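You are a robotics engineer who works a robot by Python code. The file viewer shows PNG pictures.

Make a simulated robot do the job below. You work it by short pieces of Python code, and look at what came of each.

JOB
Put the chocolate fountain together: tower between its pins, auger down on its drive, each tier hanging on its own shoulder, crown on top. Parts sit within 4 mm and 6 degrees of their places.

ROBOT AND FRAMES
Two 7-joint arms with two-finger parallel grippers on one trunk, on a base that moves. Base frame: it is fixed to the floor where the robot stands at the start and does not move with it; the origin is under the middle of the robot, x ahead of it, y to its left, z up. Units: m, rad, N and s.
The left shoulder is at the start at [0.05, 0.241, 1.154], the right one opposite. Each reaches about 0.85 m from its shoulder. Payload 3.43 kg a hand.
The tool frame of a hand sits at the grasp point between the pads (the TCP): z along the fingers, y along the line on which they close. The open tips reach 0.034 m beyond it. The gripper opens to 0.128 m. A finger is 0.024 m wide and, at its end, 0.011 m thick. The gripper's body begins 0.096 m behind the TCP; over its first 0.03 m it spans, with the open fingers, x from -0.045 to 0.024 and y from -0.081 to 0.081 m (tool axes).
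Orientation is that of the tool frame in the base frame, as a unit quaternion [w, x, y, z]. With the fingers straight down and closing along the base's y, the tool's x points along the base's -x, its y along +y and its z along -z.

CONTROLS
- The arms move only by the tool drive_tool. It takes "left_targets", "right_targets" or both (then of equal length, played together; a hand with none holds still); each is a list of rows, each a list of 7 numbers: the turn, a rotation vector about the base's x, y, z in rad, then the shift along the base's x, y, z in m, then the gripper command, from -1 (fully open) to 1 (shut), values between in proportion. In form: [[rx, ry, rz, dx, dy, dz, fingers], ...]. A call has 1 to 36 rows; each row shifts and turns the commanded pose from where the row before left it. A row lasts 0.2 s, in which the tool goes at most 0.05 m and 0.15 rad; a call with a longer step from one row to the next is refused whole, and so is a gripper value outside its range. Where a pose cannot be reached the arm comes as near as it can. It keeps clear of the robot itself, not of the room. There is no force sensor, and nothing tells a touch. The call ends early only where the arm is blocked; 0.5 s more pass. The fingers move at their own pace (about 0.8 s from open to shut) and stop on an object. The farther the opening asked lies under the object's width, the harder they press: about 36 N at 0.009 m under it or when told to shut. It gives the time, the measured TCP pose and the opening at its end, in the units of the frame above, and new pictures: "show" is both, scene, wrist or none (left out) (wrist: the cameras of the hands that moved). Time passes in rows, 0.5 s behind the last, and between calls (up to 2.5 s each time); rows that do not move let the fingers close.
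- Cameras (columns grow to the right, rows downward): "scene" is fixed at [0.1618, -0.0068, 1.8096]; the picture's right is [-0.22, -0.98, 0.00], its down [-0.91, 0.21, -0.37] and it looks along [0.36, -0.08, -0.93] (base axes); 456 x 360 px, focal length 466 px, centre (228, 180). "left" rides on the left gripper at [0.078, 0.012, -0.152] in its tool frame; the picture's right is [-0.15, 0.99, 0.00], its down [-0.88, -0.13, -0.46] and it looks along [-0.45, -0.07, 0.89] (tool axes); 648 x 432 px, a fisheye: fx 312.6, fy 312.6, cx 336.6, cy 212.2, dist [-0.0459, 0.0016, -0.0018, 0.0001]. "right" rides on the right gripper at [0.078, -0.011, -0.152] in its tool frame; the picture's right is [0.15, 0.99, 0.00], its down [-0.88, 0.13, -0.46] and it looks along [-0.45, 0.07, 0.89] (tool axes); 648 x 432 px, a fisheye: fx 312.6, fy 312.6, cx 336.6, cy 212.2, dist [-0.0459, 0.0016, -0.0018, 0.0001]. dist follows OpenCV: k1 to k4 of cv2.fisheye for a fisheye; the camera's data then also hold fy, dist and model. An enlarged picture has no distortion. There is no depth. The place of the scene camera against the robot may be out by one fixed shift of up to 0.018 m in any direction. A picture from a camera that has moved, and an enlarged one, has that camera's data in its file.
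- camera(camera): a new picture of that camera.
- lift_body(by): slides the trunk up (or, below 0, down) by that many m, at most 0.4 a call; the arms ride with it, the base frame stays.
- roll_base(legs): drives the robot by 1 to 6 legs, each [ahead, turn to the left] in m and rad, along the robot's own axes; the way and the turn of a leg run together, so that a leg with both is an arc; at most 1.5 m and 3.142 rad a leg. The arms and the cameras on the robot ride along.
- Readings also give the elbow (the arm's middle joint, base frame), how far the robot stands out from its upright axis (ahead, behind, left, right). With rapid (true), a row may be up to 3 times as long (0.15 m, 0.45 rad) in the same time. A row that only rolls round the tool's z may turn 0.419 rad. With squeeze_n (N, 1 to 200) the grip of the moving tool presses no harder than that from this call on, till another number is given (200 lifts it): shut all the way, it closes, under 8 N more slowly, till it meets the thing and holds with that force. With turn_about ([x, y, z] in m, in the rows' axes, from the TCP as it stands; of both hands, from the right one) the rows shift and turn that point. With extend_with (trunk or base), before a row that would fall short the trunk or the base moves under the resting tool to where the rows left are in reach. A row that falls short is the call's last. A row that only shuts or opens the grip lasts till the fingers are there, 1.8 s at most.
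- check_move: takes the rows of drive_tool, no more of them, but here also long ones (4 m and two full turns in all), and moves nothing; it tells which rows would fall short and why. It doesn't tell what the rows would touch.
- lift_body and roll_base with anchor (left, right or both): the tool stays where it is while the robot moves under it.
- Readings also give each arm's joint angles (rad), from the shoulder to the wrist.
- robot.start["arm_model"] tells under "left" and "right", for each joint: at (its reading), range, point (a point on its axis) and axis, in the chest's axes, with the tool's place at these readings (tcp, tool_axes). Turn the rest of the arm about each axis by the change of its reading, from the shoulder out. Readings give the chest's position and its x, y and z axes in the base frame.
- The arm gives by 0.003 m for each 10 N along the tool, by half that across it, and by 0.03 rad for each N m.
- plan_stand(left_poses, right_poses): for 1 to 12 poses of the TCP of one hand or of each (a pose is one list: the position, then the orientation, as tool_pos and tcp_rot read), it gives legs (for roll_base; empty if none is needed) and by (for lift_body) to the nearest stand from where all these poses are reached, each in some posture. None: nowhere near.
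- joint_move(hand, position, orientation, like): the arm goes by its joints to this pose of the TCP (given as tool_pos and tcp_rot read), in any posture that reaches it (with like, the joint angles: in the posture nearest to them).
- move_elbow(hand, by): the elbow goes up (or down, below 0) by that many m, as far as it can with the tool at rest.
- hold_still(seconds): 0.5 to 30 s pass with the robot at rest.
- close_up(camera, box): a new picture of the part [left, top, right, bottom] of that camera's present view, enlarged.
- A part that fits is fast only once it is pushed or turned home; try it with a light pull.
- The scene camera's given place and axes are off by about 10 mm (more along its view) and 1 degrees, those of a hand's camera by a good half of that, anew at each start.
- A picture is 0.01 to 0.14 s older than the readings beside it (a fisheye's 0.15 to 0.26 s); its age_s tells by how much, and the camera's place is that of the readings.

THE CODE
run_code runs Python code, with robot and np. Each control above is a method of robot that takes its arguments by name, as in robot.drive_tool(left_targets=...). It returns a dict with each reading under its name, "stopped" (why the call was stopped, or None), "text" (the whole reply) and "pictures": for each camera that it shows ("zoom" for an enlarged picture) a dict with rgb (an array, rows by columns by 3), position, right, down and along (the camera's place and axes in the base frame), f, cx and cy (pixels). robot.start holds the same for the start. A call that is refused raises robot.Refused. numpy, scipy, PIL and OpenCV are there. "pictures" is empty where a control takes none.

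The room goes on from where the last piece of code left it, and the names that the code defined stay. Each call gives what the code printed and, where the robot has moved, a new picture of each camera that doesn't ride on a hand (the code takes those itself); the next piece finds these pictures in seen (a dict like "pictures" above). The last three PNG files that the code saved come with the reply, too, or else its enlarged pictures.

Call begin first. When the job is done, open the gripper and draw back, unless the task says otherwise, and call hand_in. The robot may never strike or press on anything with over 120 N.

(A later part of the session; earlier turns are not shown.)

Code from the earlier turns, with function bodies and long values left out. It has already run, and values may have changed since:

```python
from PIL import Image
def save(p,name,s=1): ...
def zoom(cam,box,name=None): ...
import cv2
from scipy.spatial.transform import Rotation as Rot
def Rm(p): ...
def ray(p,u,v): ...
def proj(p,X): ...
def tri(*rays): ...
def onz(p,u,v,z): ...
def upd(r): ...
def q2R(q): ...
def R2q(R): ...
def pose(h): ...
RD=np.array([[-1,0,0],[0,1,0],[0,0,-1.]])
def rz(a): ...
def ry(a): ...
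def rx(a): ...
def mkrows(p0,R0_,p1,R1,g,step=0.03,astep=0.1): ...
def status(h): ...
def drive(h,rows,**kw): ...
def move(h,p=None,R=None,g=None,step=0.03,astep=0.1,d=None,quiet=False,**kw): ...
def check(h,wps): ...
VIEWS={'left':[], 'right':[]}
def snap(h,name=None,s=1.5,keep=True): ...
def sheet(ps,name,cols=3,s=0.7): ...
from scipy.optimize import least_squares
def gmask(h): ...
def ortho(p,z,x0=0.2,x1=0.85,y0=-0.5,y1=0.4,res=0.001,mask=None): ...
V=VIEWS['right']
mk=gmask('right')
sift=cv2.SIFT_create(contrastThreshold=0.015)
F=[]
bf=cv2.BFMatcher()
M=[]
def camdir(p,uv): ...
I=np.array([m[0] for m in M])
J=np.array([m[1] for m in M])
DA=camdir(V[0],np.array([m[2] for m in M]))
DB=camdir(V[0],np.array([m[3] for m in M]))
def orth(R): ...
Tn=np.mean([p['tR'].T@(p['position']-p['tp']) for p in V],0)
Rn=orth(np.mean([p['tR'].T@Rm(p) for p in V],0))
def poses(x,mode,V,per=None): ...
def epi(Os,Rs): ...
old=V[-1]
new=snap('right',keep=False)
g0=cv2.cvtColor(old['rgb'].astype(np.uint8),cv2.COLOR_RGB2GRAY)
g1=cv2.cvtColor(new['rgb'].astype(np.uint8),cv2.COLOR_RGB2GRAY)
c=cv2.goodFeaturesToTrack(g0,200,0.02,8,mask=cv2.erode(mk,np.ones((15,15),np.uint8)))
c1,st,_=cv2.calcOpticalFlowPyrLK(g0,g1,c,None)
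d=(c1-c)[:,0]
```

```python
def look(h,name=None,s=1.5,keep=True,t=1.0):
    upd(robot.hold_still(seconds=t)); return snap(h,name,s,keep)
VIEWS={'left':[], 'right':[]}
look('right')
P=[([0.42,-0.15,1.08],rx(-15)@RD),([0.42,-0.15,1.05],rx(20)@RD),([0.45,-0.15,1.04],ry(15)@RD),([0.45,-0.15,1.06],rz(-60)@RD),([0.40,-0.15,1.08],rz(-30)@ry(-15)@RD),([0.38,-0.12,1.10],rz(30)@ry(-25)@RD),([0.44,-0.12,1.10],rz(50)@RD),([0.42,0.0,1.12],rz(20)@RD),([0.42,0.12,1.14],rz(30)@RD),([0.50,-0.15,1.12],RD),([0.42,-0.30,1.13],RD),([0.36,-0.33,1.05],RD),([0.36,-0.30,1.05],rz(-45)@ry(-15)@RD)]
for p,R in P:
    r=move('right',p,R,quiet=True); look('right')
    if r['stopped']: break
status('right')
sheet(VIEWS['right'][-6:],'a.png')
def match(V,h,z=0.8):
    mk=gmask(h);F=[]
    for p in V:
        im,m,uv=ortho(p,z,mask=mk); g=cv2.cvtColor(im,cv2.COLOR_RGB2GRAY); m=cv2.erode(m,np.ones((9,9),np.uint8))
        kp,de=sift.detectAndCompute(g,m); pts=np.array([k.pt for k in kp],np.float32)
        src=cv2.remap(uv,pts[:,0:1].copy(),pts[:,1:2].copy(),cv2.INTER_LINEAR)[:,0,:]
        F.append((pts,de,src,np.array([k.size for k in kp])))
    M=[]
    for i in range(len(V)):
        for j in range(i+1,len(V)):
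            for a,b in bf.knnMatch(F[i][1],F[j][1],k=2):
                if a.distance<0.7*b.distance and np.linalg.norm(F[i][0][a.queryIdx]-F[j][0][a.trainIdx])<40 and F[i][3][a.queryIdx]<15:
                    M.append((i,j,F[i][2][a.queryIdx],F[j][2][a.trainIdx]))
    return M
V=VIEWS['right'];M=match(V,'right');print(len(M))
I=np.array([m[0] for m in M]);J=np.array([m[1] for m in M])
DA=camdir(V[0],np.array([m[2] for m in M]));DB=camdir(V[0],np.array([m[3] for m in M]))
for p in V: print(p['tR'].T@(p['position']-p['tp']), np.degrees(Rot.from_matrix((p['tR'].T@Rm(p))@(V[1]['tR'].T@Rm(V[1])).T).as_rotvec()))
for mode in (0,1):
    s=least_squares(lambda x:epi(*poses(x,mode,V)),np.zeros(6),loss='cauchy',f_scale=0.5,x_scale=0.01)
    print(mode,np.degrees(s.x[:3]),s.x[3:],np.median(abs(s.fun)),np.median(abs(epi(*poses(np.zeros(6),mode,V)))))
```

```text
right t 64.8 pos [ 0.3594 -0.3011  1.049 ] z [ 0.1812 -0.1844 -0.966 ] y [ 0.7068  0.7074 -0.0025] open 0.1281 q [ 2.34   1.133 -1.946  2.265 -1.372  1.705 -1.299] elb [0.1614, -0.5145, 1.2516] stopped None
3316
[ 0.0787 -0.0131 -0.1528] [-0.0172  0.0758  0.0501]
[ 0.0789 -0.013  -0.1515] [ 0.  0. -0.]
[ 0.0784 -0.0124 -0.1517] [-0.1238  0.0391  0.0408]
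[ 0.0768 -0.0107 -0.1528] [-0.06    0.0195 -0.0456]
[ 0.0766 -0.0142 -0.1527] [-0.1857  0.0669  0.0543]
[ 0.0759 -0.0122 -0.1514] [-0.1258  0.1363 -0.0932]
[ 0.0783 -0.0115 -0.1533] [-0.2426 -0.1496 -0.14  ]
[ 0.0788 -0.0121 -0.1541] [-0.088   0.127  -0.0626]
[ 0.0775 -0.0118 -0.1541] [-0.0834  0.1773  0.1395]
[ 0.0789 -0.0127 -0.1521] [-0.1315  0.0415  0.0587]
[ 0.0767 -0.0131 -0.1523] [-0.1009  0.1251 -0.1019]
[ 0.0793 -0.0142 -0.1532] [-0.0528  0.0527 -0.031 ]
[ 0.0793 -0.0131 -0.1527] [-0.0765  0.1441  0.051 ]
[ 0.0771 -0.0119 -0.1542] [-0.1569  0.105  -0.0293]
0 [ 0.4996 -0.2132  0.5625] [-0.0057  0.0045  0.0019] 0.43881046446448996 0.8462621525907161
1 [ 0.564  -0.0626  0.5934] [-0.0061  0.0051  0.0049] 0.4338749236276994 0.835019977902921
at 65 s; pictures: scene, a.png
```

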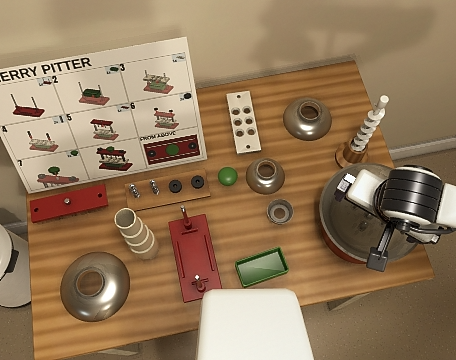

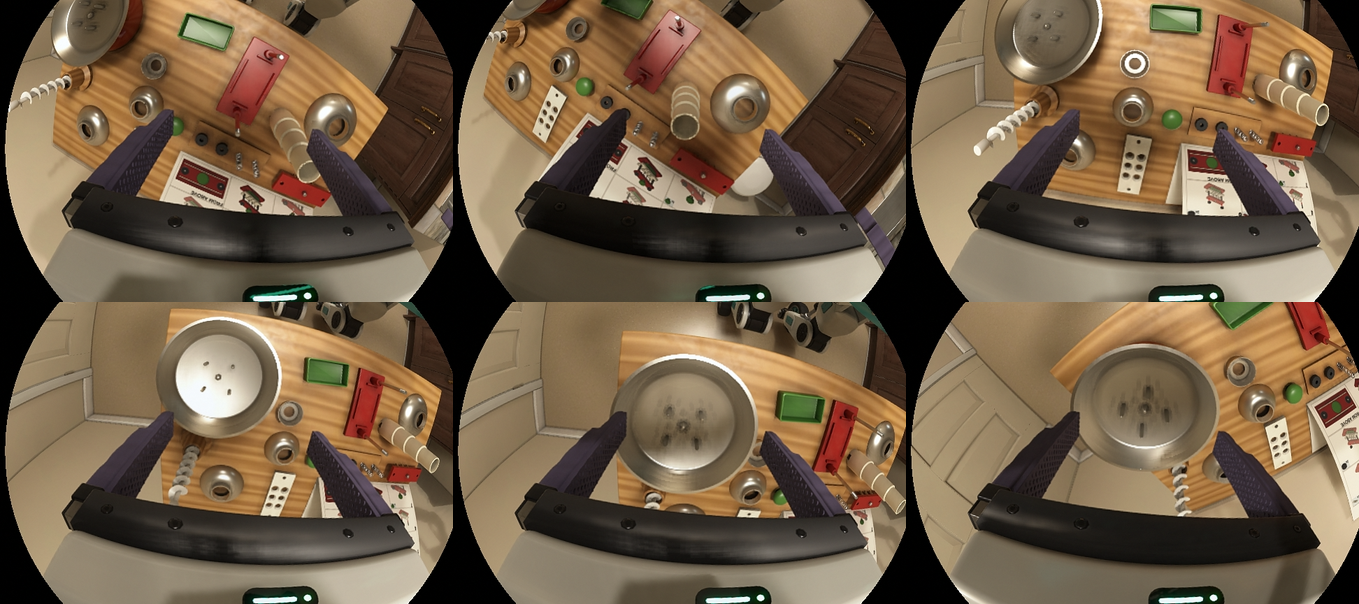

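```python
def nompose(p,Tn,Rn):
    o1,R1=np.array(p['position']),orth(Rm(p)); o2,R2=p['tp']+p['tR']@Tn,p['tR']@Rn
    return (o1+o2)/2,orth(R1+R2)
Tn=np.mean([p['tR'].T@(p['position']-p['tp']) for p in V],0); Rn=orth(np.mean([p['tR'].T@Rm(p) for p in V],0))
NP_=[nompose(p,Tn,Rn) for p in V]; O0=np.array([a for a,b in NP_]);R0s=np.array([b for a,b in NP_])
def poses2(x):
    per=x[6:].reshape(-1,6); dR=Rot.from_rotvec(x[:3]).as_matrix()
    Os=O0+R0s@x[3:6]+per[:,3:]; Rs=Rot.from_rotvec(per[:,:3]).as_matrix()@R0s@dR
    return Os,Rs
def res(x,w):
    e=epi(*poses2(x))*w; per=x[6:].reshape(-1,6)
    return np.concatenate([e,(per[:,:3]/np.radians(0.07)).ravel(),(per[:,3:]/0.0006).ravel(),x[:3]/np.radians(0.6),x[3:6]/0.005])
x=np.zeros(6+6*len(V)); x[:6]=s.x
for it in range(6):
    e=epi(*poses2(x)); w=1/np.sqrt(1+(e/0.4)**2)/0.6*(abs(e)<3)
    so=least_squares(res,x,args=(w,),x_scale=0.001); x=so.x
print(np.degrees(x[:3]),x[3:6],np.median(abs(epi(*poses2(x)))))
C=np.linalg.inv(so.jac.T@so.jac); print('sd',np.degrees(np.sqrt(np.diag(C))[:3]),np.sqrt(np.diag(C))[3:6])
per=x[6:].reshape(-1,6); print(np.degrees(per[:,:3]).std(0),per[:,3:].std(0))
CAL={'right':dict(Tn=Tn,Rn=Rn,x=x[:6].copy())}
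Os,Rs=poses2(x)
def withpose(p,o,R):
    q=dict(p); q['position']=o; q['right'],q['down'],q['along']=R[:,0],R[:,1],R[:,2]; return q
VR=[withpose(p,o,R) for p,o,R in zip(V,Os,Rs)]
e=epi(Os,Rs); pts=[]
for k in np.where(abs(e)<0.5)[0]:
    a=Rs[I[k]]@DA[k];b=Rs[J[k]]@DB[k]
    if np.arccos(a@b)>0.25: pts.append(tri((Os[I[k]],a),(Os[J[k]],b))[0])
pts=np.array(pts); print(len(pts)); h_,b_=np.histogram(pts[:,2],np.arange(0.74,0.86,0.003)); print([(round(b,3),h) for h,b in zip(h_,b_)])
print('cam in tool',Tn+Rn@x[3:6])
```

```text
[ 0.4774 -0.1169  0.5637] [-0.0061  0.0039  0.004 ] 0.25826972976832197
sd [0.0559 0.0659 0.0816] [0.0005 0.0007 0.001 ]
[0.0193 0.0239 0.0388] [0.0003 0.0002 0.0003]
471
[(np.float64(0.74), np.int64(1)), (np.float64(0.743), np.int64(0)), (np.float64(0.746), np.int64(0)), (np.float64(0.749), np.int64(0)), (np.float64(0.752), np.int64(0)), (np.float64(0.755), np.int64(0)), (np.float64(0.758), np.int64(0)), (np.float64(0.761), np.int64(0)), (np.float64(0.764), np.int64(0)), (np.float64(0.767), np.int64(0)), (np.float64(0.77), np.int64(0)), (np.float64(0.773), np.int64(2)), (np.float64(0.776), np.int64(2)), (np.float64(0.779), np.int64(0)), (np.float64(0.782), np.int64(2)), (np.float64(0.785), np.int64(10)), (np.float64(0.788), np.int64(2)), (np.float64(0.791), np.int64(1)), (np.float64(0.794), np.int64(9)), (np.float64(0.797), np.int64(43)), (np.float64(0.8), np.int64(84)), (np.float64(0.803), np.int64(25)), (np.float64(0.806), np.int64(41)), (np.float64(0.809), np.int64(88)), (np.float64(0.812), np.int64(39)), (np.float64(0.815), np.int64(21)), (np.float64(0.818), np.int64(22)), (np.float64(0.821), np.int64(20)), (np.float64(0.824), np.int64(20)), (np.float64(0.827), np.int64(6)), (np.float64(0.83), np.int64(4)), (np.float64(0.833), np.int64(2)), (np.float64(0.836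), np.int64(1)), (np.float64(0.839), np.int64(0)), (np.float64(0.842), np.int64(2)), (np.float64(0.845), np.int64(3)), (np.float64(0.848), np.int64(3)), (np.float64(0.851), np.int64(3)), (np.float64(0.854), np.int64(4))]
cam in tool [ 0.0718 -0.0178 -0.151 ]
at 65 s; pictures: none, as the robot has not moved
```

```python
from PIL import ImageDraw
def calp(p):
    c=CAL[p['hand']]; o,R=nompose(p,c['Tn'],c['Rn']); x=c['x']
    return withpose(p,o+R@x[3:6],R@Rot.from_rotvec(x[:3]).as_matrix())
def zoomat(pf,X,half,name=None,s=1.5):
    # pf: raw fisheye picture taken at this rest
    pc=calp(pf); u,v=proj(pc,X)[0]
    hx,hy=half*1.5,half
    u=min(max(u,hx),648-hx); v=min(max(v,hy),432-hy)
    z=dict(robot.close_up(camera=pf['hand'],box=[int(round(a)) for a in (u-hx,v-hy,u+hx,v+hy)])['pictures']['zoom'])
    dR=Rm(pc)@orth(Rm(pf)).T
    z=withpose(z,np.array(pc['position']),dR@orth(Rm(z))); z['hand']=pf['hand']; z['tp']=pf['tp']; z['tR']=pf['tR']
    if name: save(z,name,s)
    return z
def circ(c,r,n=72,R=None):
    a=np.linspace(0,2*np.pi,n,endpoint=False); P=np.stack([r*np.cos(a),r*np.sin(a),0*a],1)
    if R is not None: P=P@R.T
    return np.array(c)+P
def over(p,items,name=None,s=1.5,box=None,col=(0,255,0)):
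    im=Image.fromarray(np.asarray(p['rgb']).astype(np.uint8))
    ox,oy=0,0
    if box is not None: im=im.crop(box); ox,oy=box[:2]
    im=im.resize((int(im.width*s),int(im.height*s)),Image.BICUBIC); d=ImageDraw.Draw(im)
    for P in items:
        for u,v in proj(p,P):
            u=(u-ox+0.5)*s-0.5;v=(v-oy+0.5)*s-0.5; d.ellipse([u-1,v-1,u+1,v+1],fill=col)
    if name: im.save(name)
    return np.array(im)
pf=VIEWS['right'][-1]; pc=calp(pf)
tips=np.array([[a,b*s_,c] for a in(-0.012,0,0.012) for b in (0.064,0.075) for s_ in(1,-1) for c in (0.034,)])
over(pc,[pf['tp']+tips@pf['tR'].T],'a.png',2,box=(200,100,540,300))
z=zoomat(pf,[0.385,-0.34,0.89],50,'b.png'); print({k:v for k,v in z.items() if k!='rgb'},z['rgb'].shape)
ZP=[z]
```

```text
{'position': array([ 0.2707, -0.2368,  1.1771]), 'right': array([ 0.6052,  0.7953, -0.0346]), 'down': array([ 0.6105, -0.4358,  0.6613]), 'along': array([ 0.5108, -0.4214, -0.7493]), 'f': 1240.7, 'cx': 335.8, 'cy': 632.3, 'age_s': 0.226, 'hand': 'right', 'tp': array([ 0.3594, -0.3011,  1.049 ]), 'tR': array([[-0.6838,  0.7068,  0.1812],
       [ 0.6823,  0.7074, -0.1844],
       [-0.2586, -0.0025, -0.966 ]])} (648, 648, 3)
at 65 s; pictures: a.png, b.png
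```

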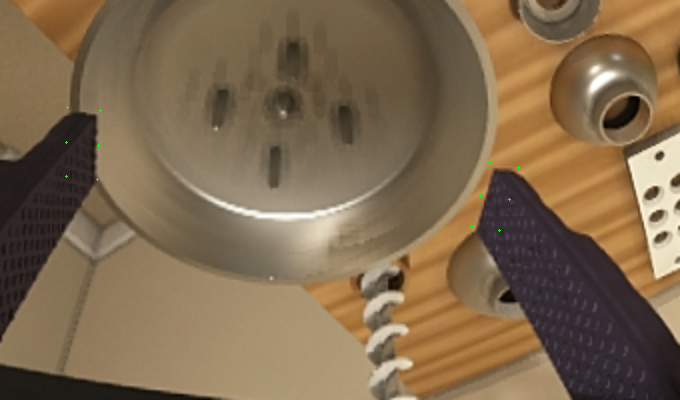

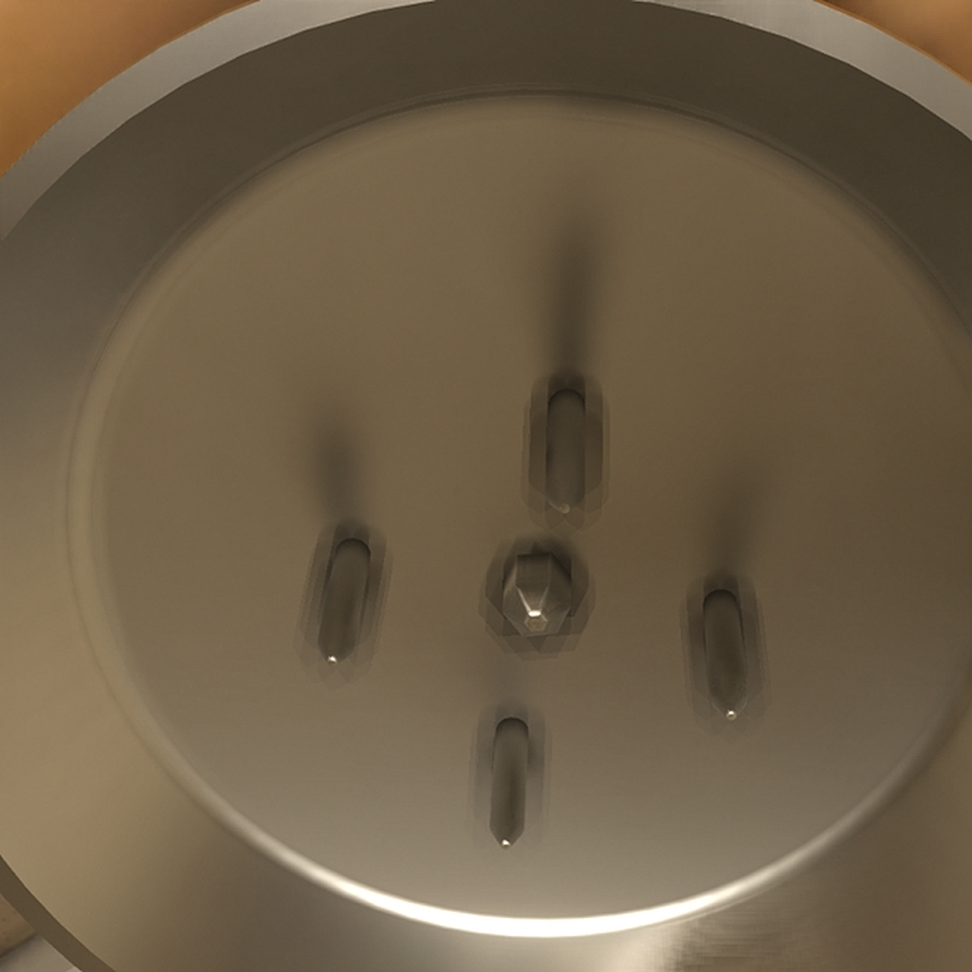

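```python
OBJ={'pan':[0.385,-0.34,0.89],'crown':[0.463,-0.177,0.81],'small':[0.557,-0.167,0.82],'mid':[0.683,-0.305,0.82],'aug':[0.575,-0.385,0.93],'tower':[0.44,0.13,0.92],'big':[0.383,0.25,0.82]}
Z={k:[] for k in OBJ}; Z['pan'].append(z)
def zo(pf,name,rad):
    X=np.array(OBJ[name]); d=np.linalg.norm(X-pf['position']); half=max(36,312*rad/d/1.5*1.1)
    z=zoomat(pf,X,half); Z[name].append(z); return z
out=[]
out+= [zo(pf,'crown',0.04),zo(pf,'small',0.06)]
move('right',[0.45,-0.33,1.07],ry(10)@RD); pf=look('right'); out+=[zo(pf,'pan',0.06),zo(pf,'crown',0.04)]
move('right',[0.40,-0.25,1.06],rx(-15)@RD); pf=look('right'); out+=[zo(pf,'pan',0.06),zo(pf,'crown',0.04),zo(pf,'small',0.06),zo(pf,'mid',0.07),zo(pf,'aug',0.14)]
sheet(out,'a.png',3,0.7)
save(Z['pan'][1],'b.png',1.5);save(Z['pan'][2],'c.png',1.5)
```

```text
right t 66.9 pos [ 0.4507 -0.3285  1.071 ] z [-0.1793 -0.0024 -0.9838] y [-0.0042  1.     -0.0016] open 0.1281 q [ 2.122  0.894 -1.906  1.491 -1.145  1.855 -2.564] elb [0.2322, -0.4722, 1.2558] stopped None
right t 69.2 pos [ 0.4003 -0.2496  1.061 ] z [ 0.0059 -0.2618 -0.9651] y [ 0.0008  0.9651 -0.2618] open 0.1281 q [ 2.224  0.775 -1.918  1.941 -1.234  1.765 -2.077] elb [0.2377, -0.4461, 1.2891] stopped None
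at 70 s; pictures: scene, a.png, b.png, c.png
```

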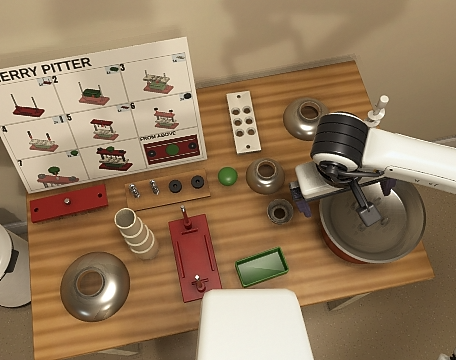

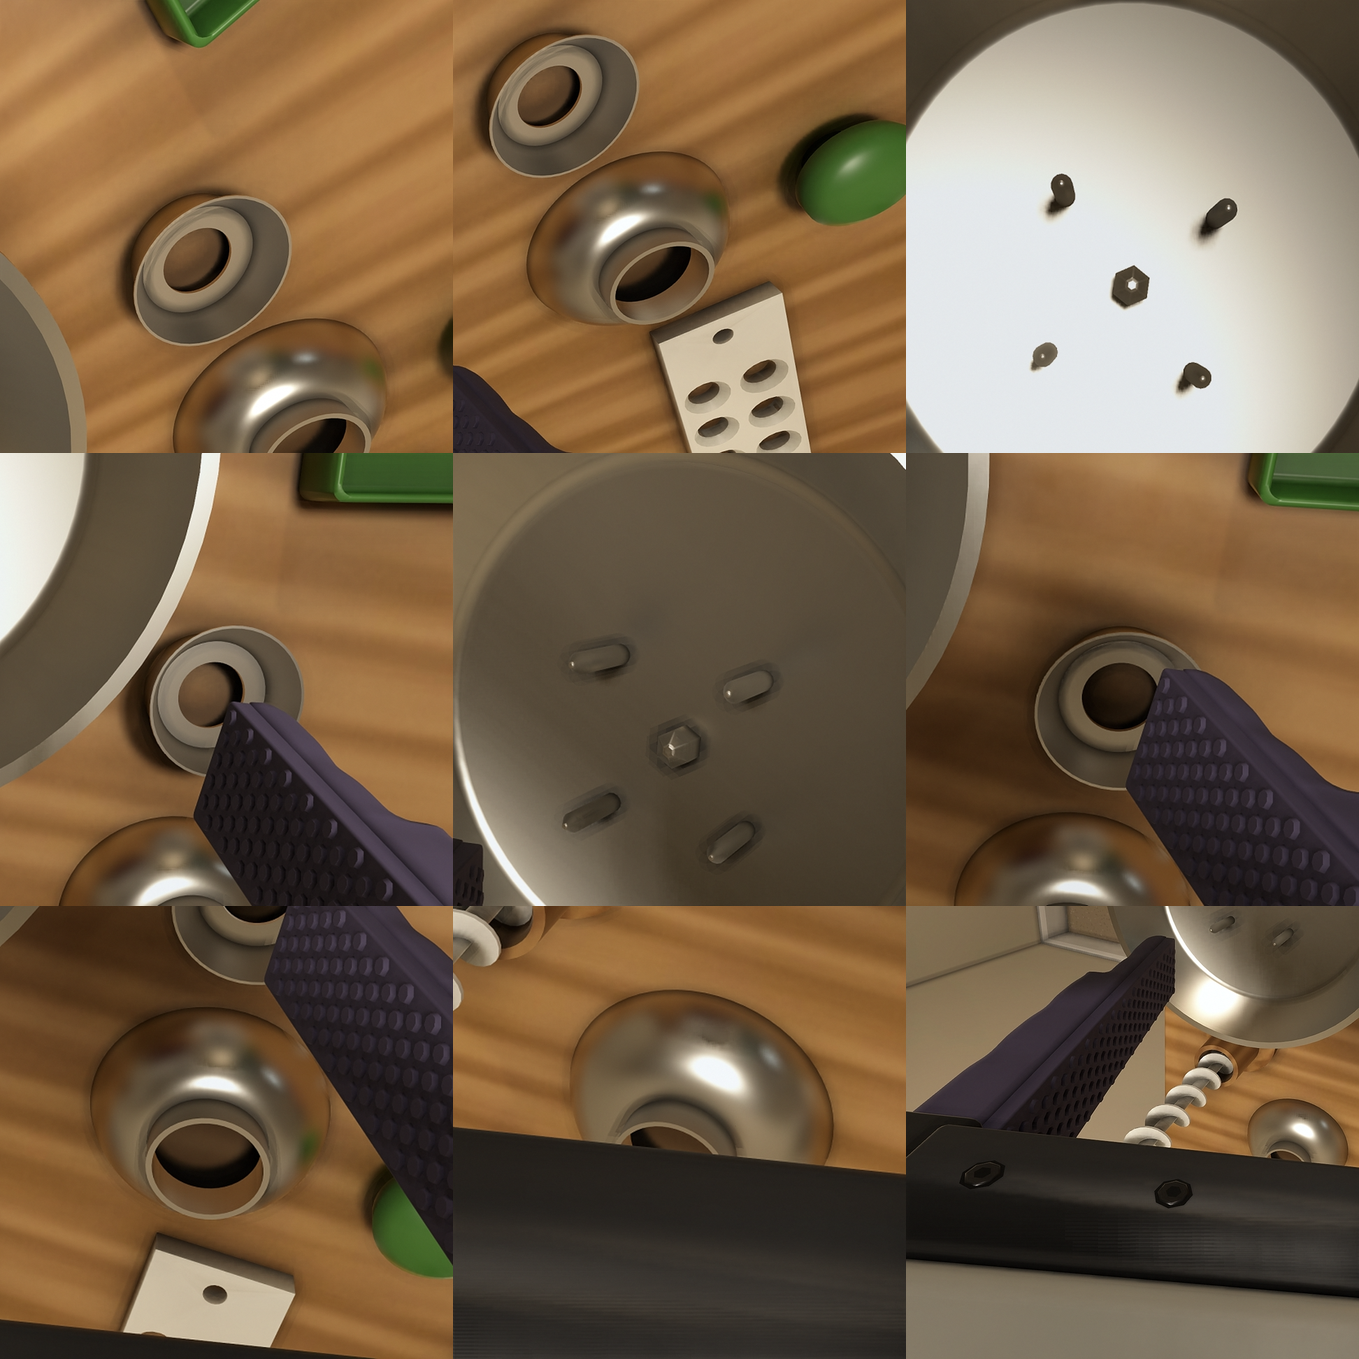

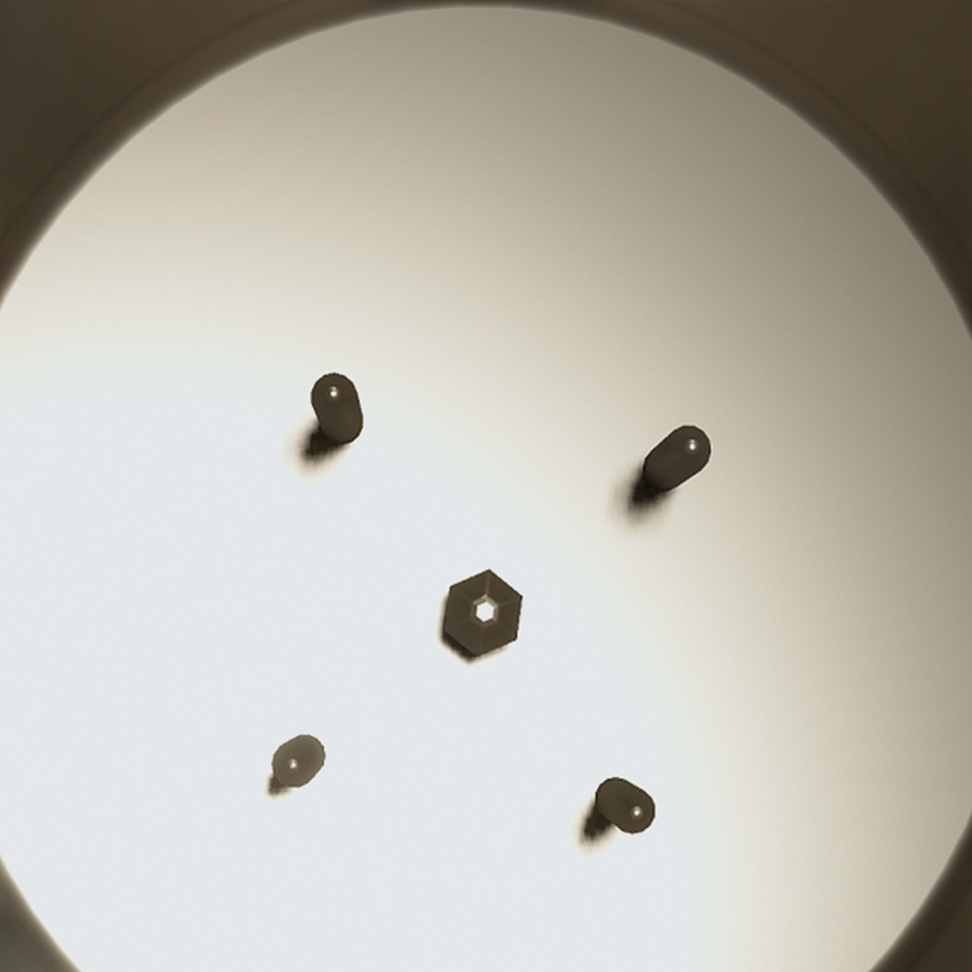

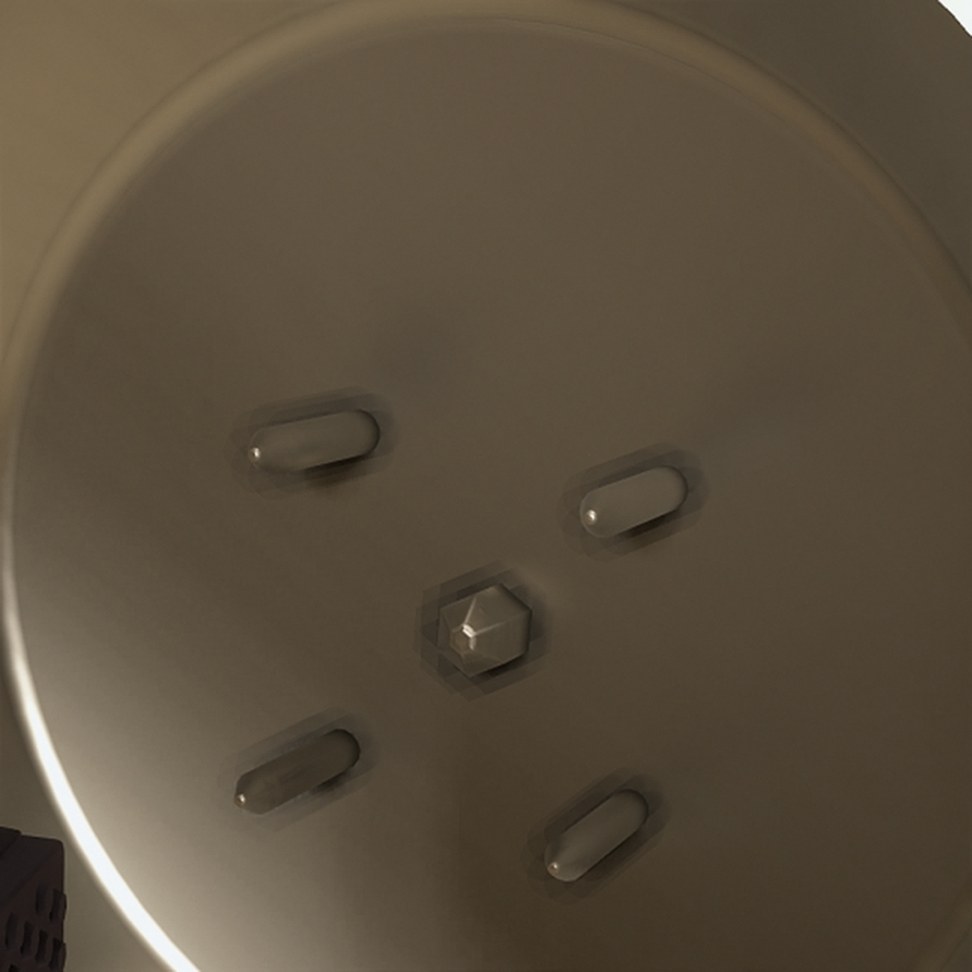

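```python
A,B,C_=Z['pan']
def rr(p,u,v,s=1.5): return ray(p,(u+0.5)/s-0.5,(v+0.5)/s-0.5)
print('drive',tri(rr(A,536,621),rr(B,485,611),rr(C_,461,639)))
# pins: B: TL(333,392) TR(692,445) BL(293,764) BR(637,812);  C: TL(255,454) TR(592,516) BL(241,798) BR(555,867); A: top(567,510) left(332,660) right(731,715) bottom(506,844)
pins=[]
for b,c,a in [((333,392),(255,454),(332,660)),((692,445),(592,516),(567,510)),((293,764),(241,798),(506,844)),((637,812),(555,867),(731,715))]:
    X,e=tri(rr(A,*a),rr(B,*b),rr(C_,*c)); print(X,e); pins.append(X)
pins=np.array(pins); print(pins.mean(0),np.linalg.norm(pins-pins.mean(0),axis=1))
print('feet',tri(rr(A,352,556),rr(C_,355,434)),tri(rr(A,566,407),rr(C_,662,491)),tri(rr(A,512,732),rr(C_,335,753)),tri(rr(A,721,605),rr(C_,624,813)))
```

```text
drive (array([ 0.3986, -0.3387,  0.9091]), [0.0005, 0.0001, 0.0005])
[ 0.3761 -0.3613  0.9286] [0.0006, 0.0001, 0.0007]
[ 0.3761 -0.316   0.9293] [0.0007, 0.0004, 0.0009]
[ 0.421  -0.3611  0.929 ] [0.0006, 0.0001, 0.0007]
[ 0.421  -0.3161  0.9291] [0.0007, 0.0002, 0.0008]
[ 0.3986 -0.3386  0.929 ] [0.0319 0.0318 0.0317 0.0318]
feet (array([ 0.3767, -0.3619,  0.8948]), [0.0005, 0.0005]) (array([ 0.3769, -0.3169,  0.8937]), [0.0004, 0.0004]) (array([ 0.4227, -0.3626,  0.8931]), [0.0004, 0.0004]) (array([ 0.4224, -0.3168,  0.8938]), [0.0003, 0.0003])
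at 70 s; pictures: none, as the robot has not moved
```

```python
PC=np.array([0.3986,-0.3386]); 
out=[]
move('right',[0.52,-0.22,1.12],RD); pf=look('right'); out+=[zo(pf,'crown',0.04),zo(pf,'small',0.06),zo(pf,'mid',0.07)]
move('right',[0.53,-0.27,1.14],rz(-50)@ry(-10)@RD); pf=look('right'); out+=[zo(pf,'aug',0.16),zo(pf,'mid',0.07)]
move('right',[0.62,-0.25,1.10],rz(-10)@RD); pf=look('right'); out+=[zo(pf,'small',0.06),zo(pf,'mid',0.07),zo(pf,'aug',0.16)]
move('right',[0.48,-0.12,1.0],RD); pf=look('right'); out+=[zo(pf,'crown',0.04)]
sheet(out,'a.png',3,0.7)
```

```text
right t 71.6 pos [ 0.521  -0.2216  1.1188] z [-0.008  0.004 -1.   ] y [-0.002  1.     0.004] open 0.1281 q [ 2.117  0.576 -1.815  1.278 -1.145  1.766 -2.456] elb [0.2834, -0.3926, 1.2893] stopped None
right t 74.7 pos [ 0.5286 -0.2686  1.1397] z [ 0.1117 -0.1333 -0.9848] y [ 0.7648  0.6443 -0.0005] open 0.1281 q [ 2.257  0.613 -1.963  1.344 -1.222  1.721 -1.635] elb [0.2585, -0.4065, 1.3121] stopped None
right t 77.8 pos [ 0.6189 -0.2488  1.0982] z [ 0.0002  0.002  -1.    ] y [0.1753 0.9845 0.002 ] open 0.1281 q [ 1.957  0.276 -1.868  0.552 -1.216  1.791 -2.705] elb [0.3339, -0.3086, 1.2626] stopped None
right t 80.8 pos [ 0.4797 -0.1223  1.0008] z [ 0.002  0.    -1.   ] y [-0.004  1.    -0.   ] open 0.1281 q [ 1.988  0.487 -1.883  1.6   -1.206  1.459 -2.11 ] elb [0.3142, -0.3705, 1.2645] stopped None
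at 82 s; pictures: scene, a.png
```

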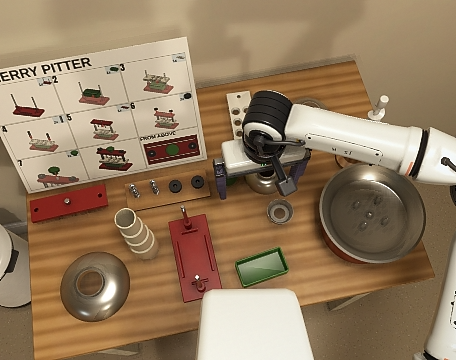

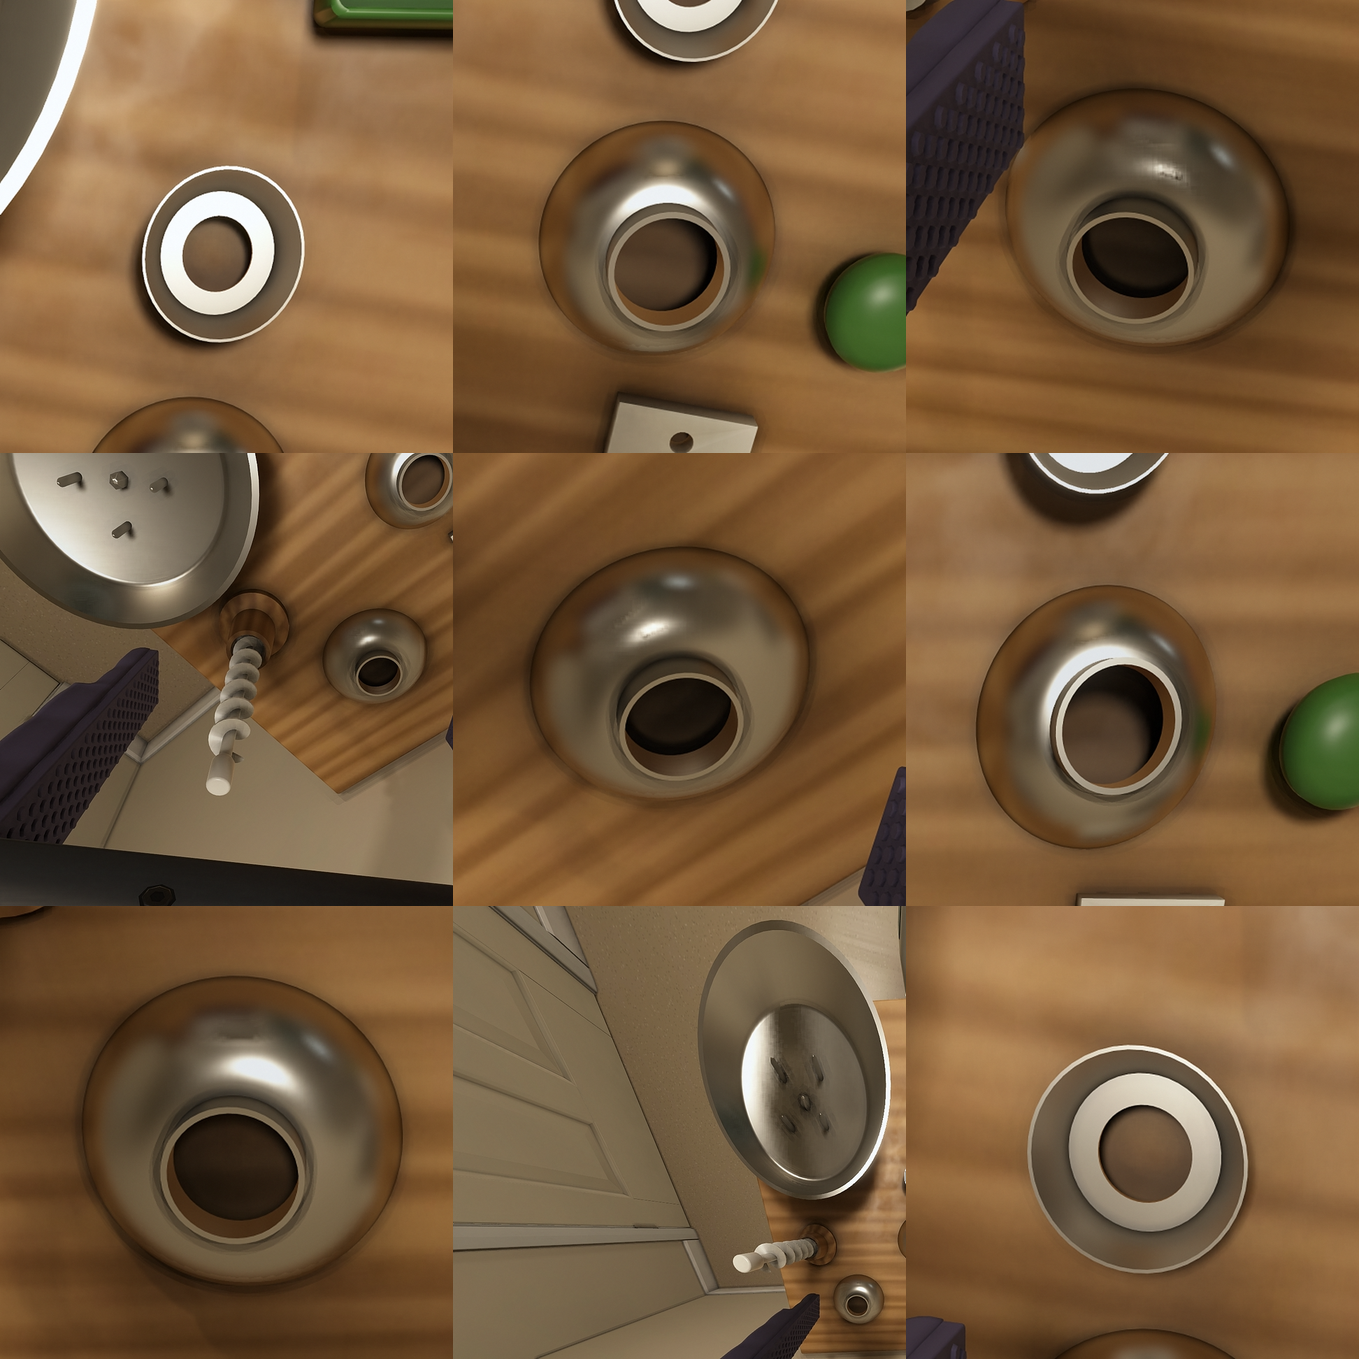

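```python
from scipy.ndimage import map_coordinates, gaussian_filter
def gray(p):
    if '_g' not in p: p['_g']=gaussian_filter(np.asarray(p['rgb'],float),(0.8,0.8,0))
    return p['_g']
def edgepts(p,P,w,n=None,sign=0):
    uv=proj(p,P); t=np.roll(uv,-1,0)-np.roll(uv,1,0); t/=np.linalg.norm(t,axis=1)[:,None]; N=np.stack([t[:,1],-t[:,0]],1)
    N*=np.sign(((uv-uv.mean(0))*N).sum(1))[:,None]
    ss=np.arange(-w,w+0.01,0.25); Q=uv[:,None,:]+ss[None,:,None]*N[:,None,:]; g=gray(p)
    def samp(Q): return np.stack([map_coordinates(g[...,c],[Q[...,1],Q[...,0]],order=1,mode='nearest') for c in range(3)],-1)
    D=samp(Q+0.5*N[:,None,:])-samp(Q-0.5*N[:,None,:])
    G=np.linalg.norm(D,axis=-1) if sign==0 else sign*D.sum(-1)/1.7
    k=G.argmax(1); ok=(k>0)&(k<len(ss)-1)&(G.max(1)>5)&(uv.min(1)>5)&(uv[:,0]<g.shape[1]-5)&(uv[:,1]<g.shape[0]-5)
    return uv+ss[k][:,None]*N,N,ok
def fitcirc(views,c,r,ws=(4,3,2),sign=0,fix=None,verbose=True,arc=None):
    x=np.array([*c,r],float)
    for w in ws:
        E=[edgepts(p,circ(x[:3],x[3],120),w,sign=sign) for p in views]
        if arc is not None: E=[(q,N,ok&arc(p,circ(x[:3],x[3],120))) for p,(q,N,ok) in zip(views,E)]
        x0=x.copy()
        def f(y):
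            out=[((proj(p,circ(y[:3],y[3],120))-q)*N).sum(1)[ok] for p,(q,N,ok) in zip(views,E)]
            if fix is not None: out.append(1e5*(y-x0)[fix])
            return np.concatenate(out)
        s=least_squares(f,x,loss='cauchy',f_scale=1.0,x_scale=0.001); x=s.x
    if verbose: print('circle',x,'med',np.median(abs(s.fun)).round(2),'n',[int(e[2].sum()) for e in E])
    return x
def sr(p,u,v,tile,s=0.7,cols=3):
    w=int(648*s); return ray(p,(u-(tile%cols)*w+0.5)*648/w-0.5,(v-(tile//cols)*w+0.5)*648/w-0.5)
cs,e=tri(sr(Z['small'][2],669,271,1),sr(Z['small'][3],1119,726,5),sr(Z['small'][1],208,1168,6),sr(Z['small'][0],662,283,1));print(cs,e)
cm,e=tri(sr(Z['mid'][1],1130,267,2),sr(Z['mid'][2],681,727,4),sr(Z['mid'][3],234,1175,6));print(cm,e)
cc,e=tri(sr(Z['crown'][3],223,254,0),sr(Z['crown'][4],1138,1159,8),sr(Z['crown'][0],212,270,0),sr(Z['crown'][1],226,700,3));print(cc,e)
def radial(p,c,u,v,tile):
    o,d=sr(p,u,v,tile); X=o+d*(c[2]-o[2])/d[2]; return np.linalg.norm(X-c)
print('small',radial(Z['small'][2],cs,730,268,1),radial(Z['small'][2],cs,724,268,1))
print('mid',radial(Z['mid'][3],cm,306,1178,6),radial(Z['mid'][3],cm,300,1178,6))
print('crown',radial(Z['crown'][4],cc,1248,1165,8))
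```

```text
[ 0.5635 -0.1673  0.8427] [0.001, 0.0005, 0.0013, 0.0005]
[ 0.6856 -0.3037  0.8512] [0.0005, 0.0004, 0.0008]
[ 0.4635 -0.176   0.8296] [0.0012, 0.0011, 0.0007, 0.0005]
small 0.021111086399895573 0.018961513535375497
mid 0.025050041530981067 0.02302757950230456
crown 0.02848428996563622
at 82 s; pictures: none, as the robot has not moved
```

```python
def ring(views,c,ro,ri,ws=(5,3,2),verbose=True,R=None):
    x=np.array([*c,ro,ri],float)
    for w in ws:
        E=[(edgepts(p,circ(x[:3],x[3],120),w,sign=-1),edgepts(p,circ(x[:3],x[4],120),w,sign=1)) for p in views]
        def f(y):
            out=[]
            for p,(a,b) in zip(views,E):
                out.append(((proj(p,circ(y[:3],y[3],120))-a[0])*a[1]).sum(1)[a[2]]); out.append(((proj(p,circ(y[:3],y[4],120))-b[0])*b[1]).sum(1)[b[2]])
            return np.concatenate(out)
        s=least_squares(f,x,loss='cauchy',f_scale=1.0,x_scale=0.001); x=s.x
    if verbose: print('ring',x,'med',np.median(abs(s.fun)).round(2),len(s.fun))
    return x
xs=ring(Z['small'],cs,0.0215,0.019,(8,6,4,3)); xm=ring(Z['mid'][1:],cm,0.0252,0.0228,(8,6,4,3)); CV=[Z['crown'][i] for i in (0,1,3,4)]; xc=ring(CV,cc,0.0287,0.0277,(8,6,4,3))
bs=fitcirc(Z['small'],[xs[0],xs[1],0.80],0.044,(15,10,6,4)); bm=fitcirc(Z['mid'][1:],[xm[0],xm[1],0.80],0.061,(15,10,6,4))
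f1=fitcirc(CV,[xc[0],xc[1],0.815],0.020,(12,8,5,3),sign=-1); f2=fitcirc(CV,[xc[0],xc[1],0.815],0.012,(12,8,5,3),sign=1)
o=[over(p,[circ(xs[:3],xs[3]),circ(xs[:3],xs[4]),circ(bs[:3],bs[3])],s=1) for p in Z['small'][:3]]+[over(p,[circ(xm[:3],xm[3]),circ(xm[:3],xm[4]),circ(bm[:3],bm[3])],s=1) for p in Z['mid'][1:]]+[over(p,[circ(xc[:3],xc[3]),circ(f1[:3],f1[3]),circ(f2[:3],f2[3])],s=1) for p in (CV[0],CV[1],CV[3])]
sheet(o,'a.png',3,0.7)
```

```text
ring [ 0.5634 -0.168   0.8433  0.0218  0.0196] med 0.62 684
ring [ 0.6868 -0.3042  0.8498  0.0245  0.0223] med 0.74 720
ring [ 0.4637 -0.1766  0.8318  0.0289  0.0279] med 0.53 710
circle [ 0.5634 -0.168   0.8018  0.0459] med 0.84 n [77, 56, 86, 120]
circle [ 0.687  -0.3041  0.8086  0.0591] med 1.12 n [100, 108, 103]
circle [ 0.4637 -0.1766  0.8158  0.0209] med 0.7 n [116, 99, 31, 120]
circle [ 0.4638 -0.1766  0.8148  0.0128] med 0.75 n [120, 108, 32, 120]
at 82 s; pictures: a.png
```

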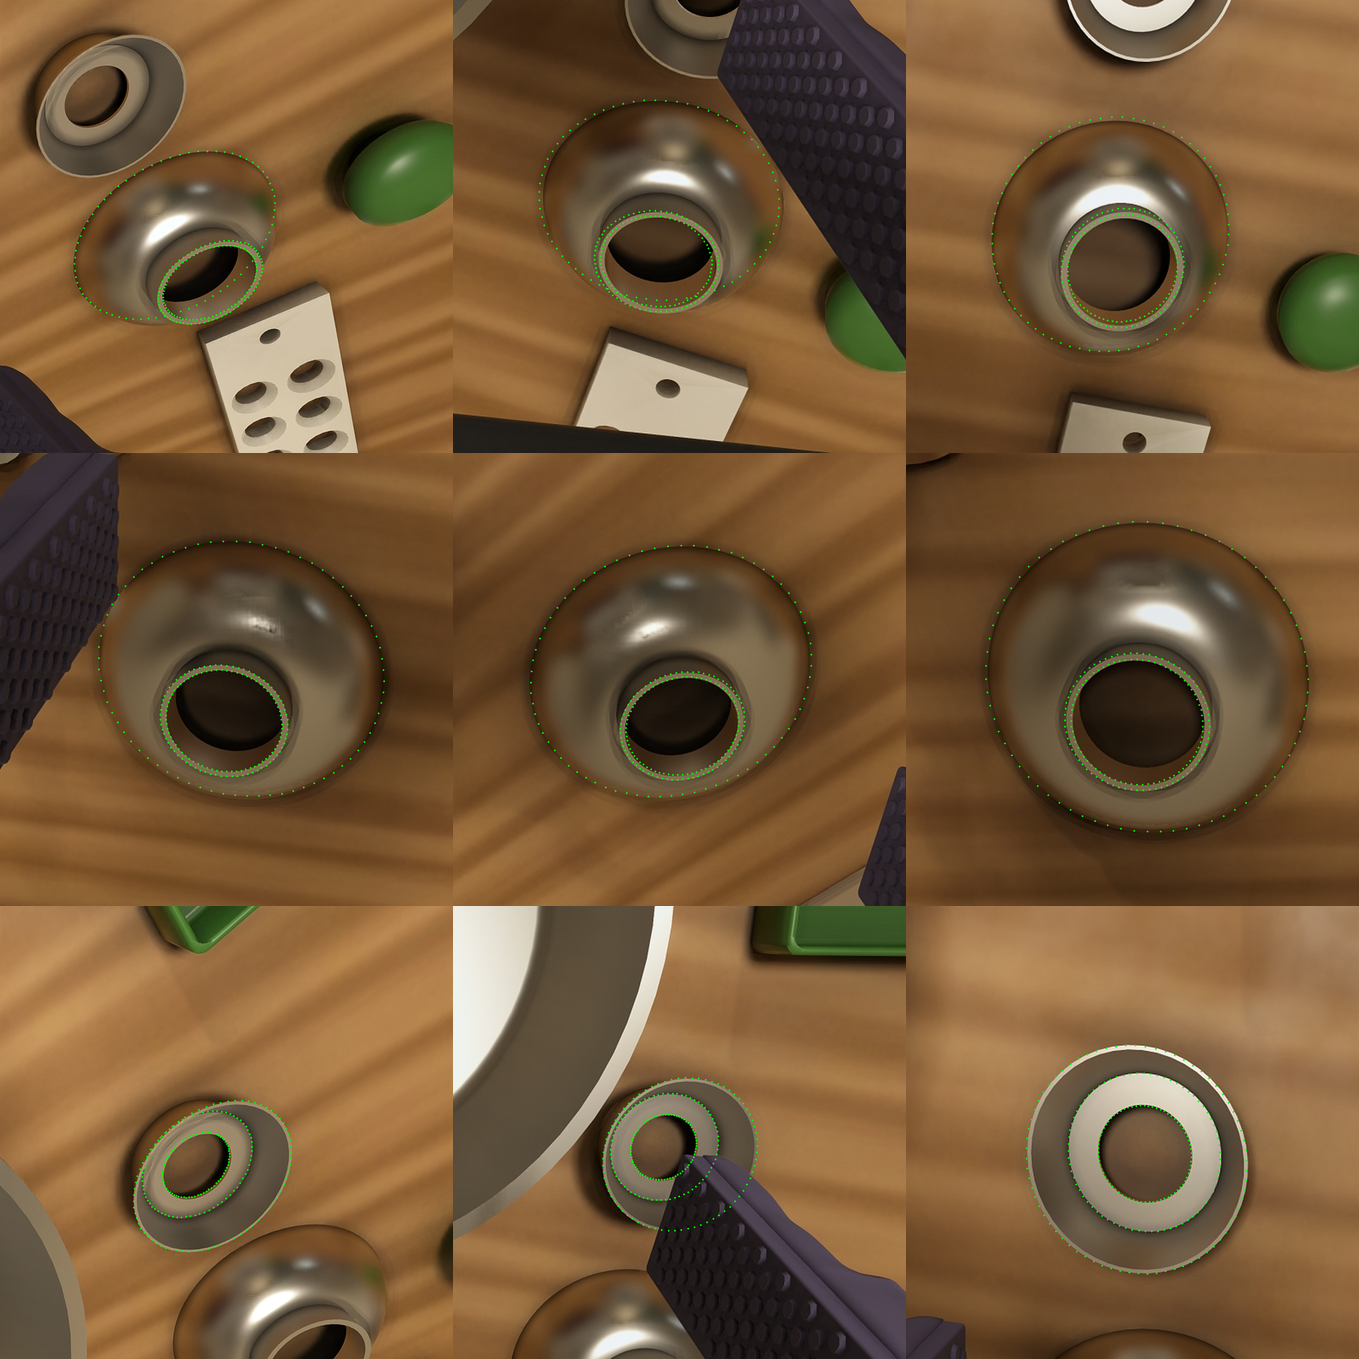

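```python
out=[]
move('right',[0.44,-0.08,1.06],rz(45)@ry(-10)@RD); pf=look('right'); out+=[zo(pf,'tower',0.14)]
move('right',[0.44,-0.04,1.14],rz(45)@RD,quiet=True)
move('right',[0.48,0.12,1.13],rz(30)@RD); pf=look('right'); out+=[zo(pf,'tower',0.09),zo(pf,'big',0.09)]
move('right',[0.40,0.20,1.13],rz(30)@RD); pf=look('right'); out+=[zo(pf,'tower',0.14),zo(pf,'big',0.09)]
move('right',[0.50,0.22,1.13],rz(20)@RD); pf=look('right'); out+=[zo(pf,'tower',0.14),zo(pf,'big',0.09)]
sheet(out,'a.png',3,0.7)
```

```text
right t 83.7 pos [ 0.4403 -0.0782  1.0592] z [ 0.1206  0.1255 -0.9847] y [-0.7072  0.707   0.0034] open 0.1281 q [ 2.04   0.548 -1.698  1.808 -1.232  1.438 -2.683] elb [0.2954, -0.3883, 1.2758] stopped None
right t 87.4 pos [0.4749 0.098  1.1291] z [-0.0044  0.0008 -1.    ] y [-0.5306  0.8476  0.003 ] open 0.1281 q [ 2.075 -0.262 -1.67   0.728 -1.066  1.782 -2.679] elb [0.3082, -0.1433, 1.2932] stopped None
right t 88.7 pos [0.4748 0.0981 1.1294] z [-0.003   0.0033 -1.    ] y [-0.5306  0.8476  0.0044] open 0.1281 q [ 2.077 -0.258 -1.67   0.733 -1.066  1.778 -2.679] elb [0.3086, -0.1421, 1.2935] stopped None
right t 90.0 pos [0.4748 0.0982 1.1293] z [-0.003   0.0033 -1.    ] y [-0.5306  0.8476  0.0044] open 0.1281 q [ 2.077 -0.258 -1.67   0.733 -1.066  1.778 -2.679] elb [0.3086, -0.1421, 1.2935] stopped None
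at 91 s; pictures: scene, a.png
```

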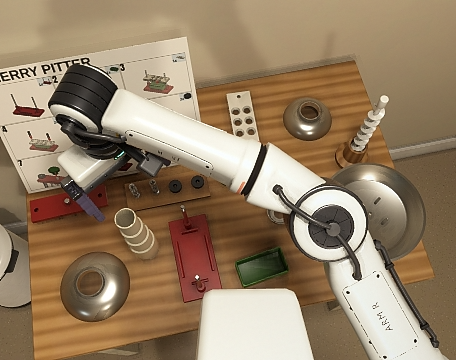

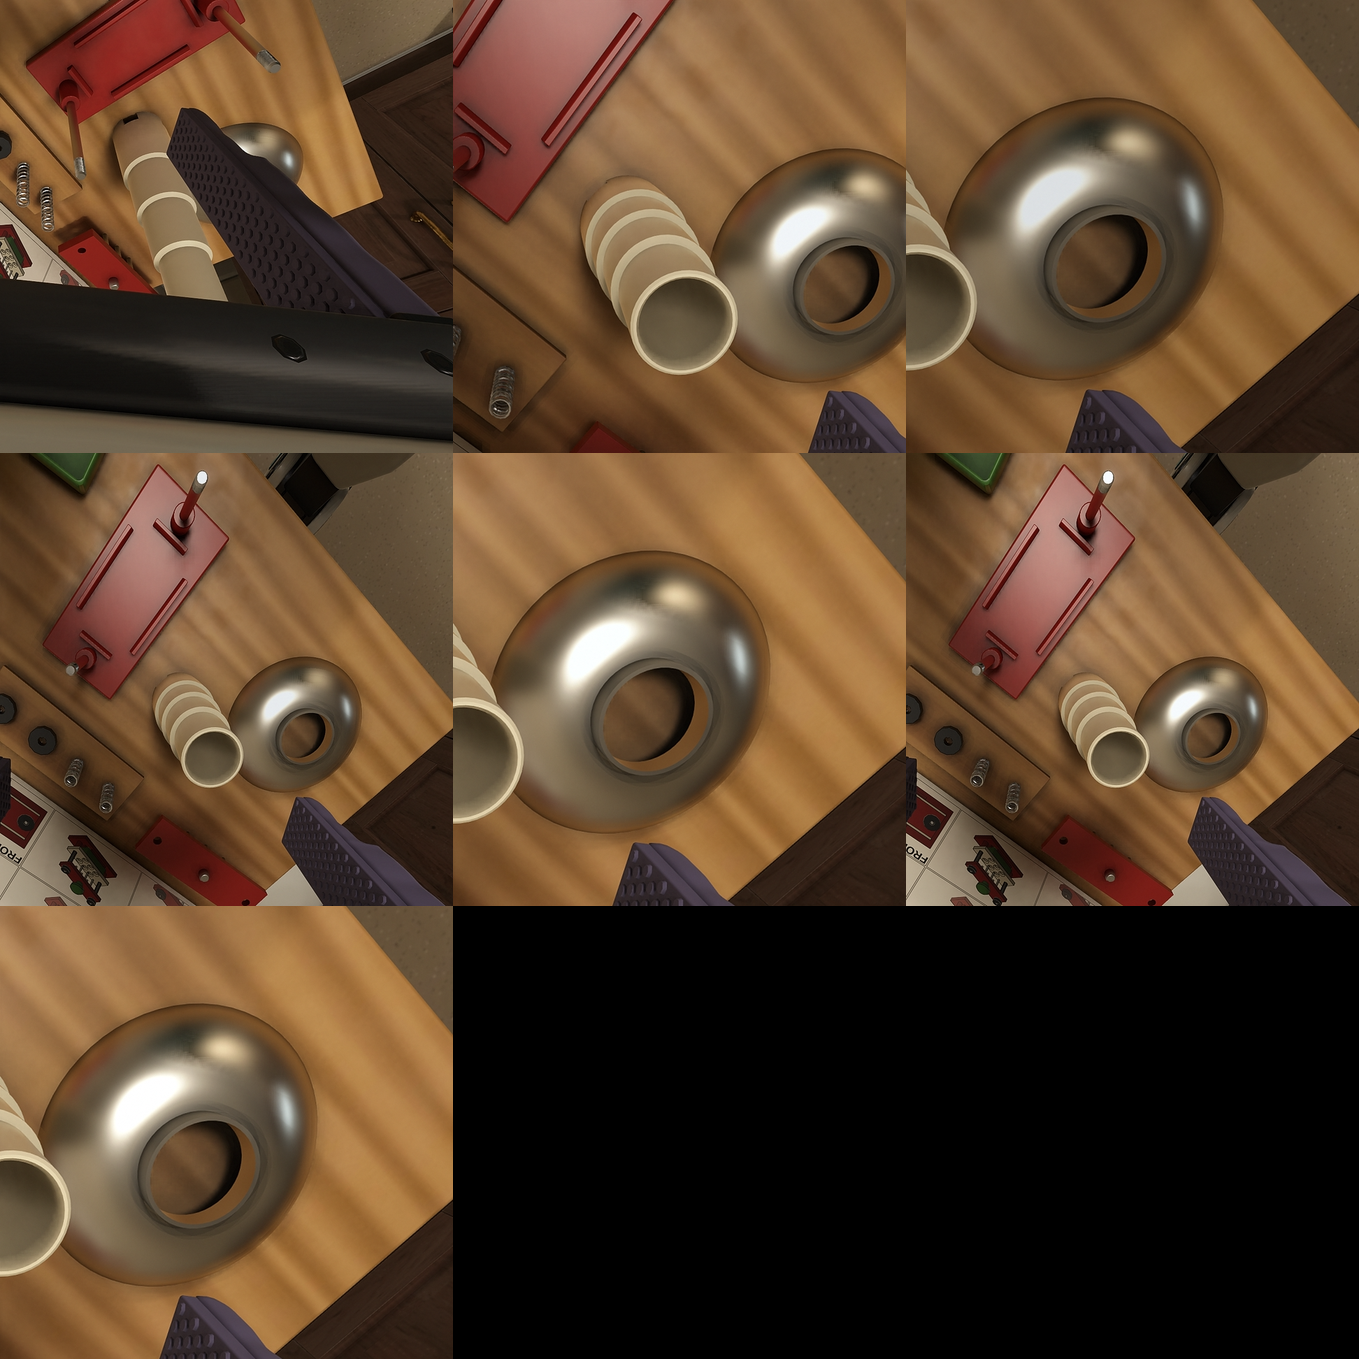

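```python
check('right',[([0.44,0.135,1.13],rz(30)@RD)])
ct,e=tri(sr(Z['tower'][1],684,322,1),ray(VR[-1],*proj(VR[-1],[0.44,0.13,1.03])[0]));
AV=VR+[calp(p) for p in VIEWS['right'][len(VR):]]
print(len(AV))
# rough: intersect with heights
for zt in (1.01,1.02,1.03,1.04):
    o,d=sr(Z['tower'][1],684,322,1); X=o+d*(zt-o[2])/d[2]; print(zt,X,radial(Z['tower'][1],X,737,322,1))
X=np.array([0.445,0.135,1.03])
o=[]
for k in (0,1,2,3,4,8,9,10,11):
    p=AV[k]; u,v=proj(p,[0.445,0.135,0.92])[0]; u=int(np.clip(u,100,548));v=int(np.clip(v,100,332))
    o.append(over(p,[circ(X,0.018,16),circ([X[0],X[1],0.8],0.027,16)],s=3,box=(u-100,v-100,u+100,v+100)))
sheet(o,'a.png',3,0.75)
```

```text
right hand would fall short: row 1 (row 1: the arm would meet the robot's body; short by 0.05 m and 0.035 rad; the last pose is in reach with the trunk moved by 0.05 m; with extend_with the robot looks for a place from which the rows are in reach)
24
1.01 [0.4503 0.134  1.01  ] 0.01990322422849872
1.02 [0.4493 0.1307 1.02  ] 0.019167975823367947
1.03 [0.4483 0.1274 1.03  ] 0.01843272741823714
1.04 [0.4473 0.1241 1.04  ] 0.01769747901310627
at 91 s; pictures: scene, a.png
```

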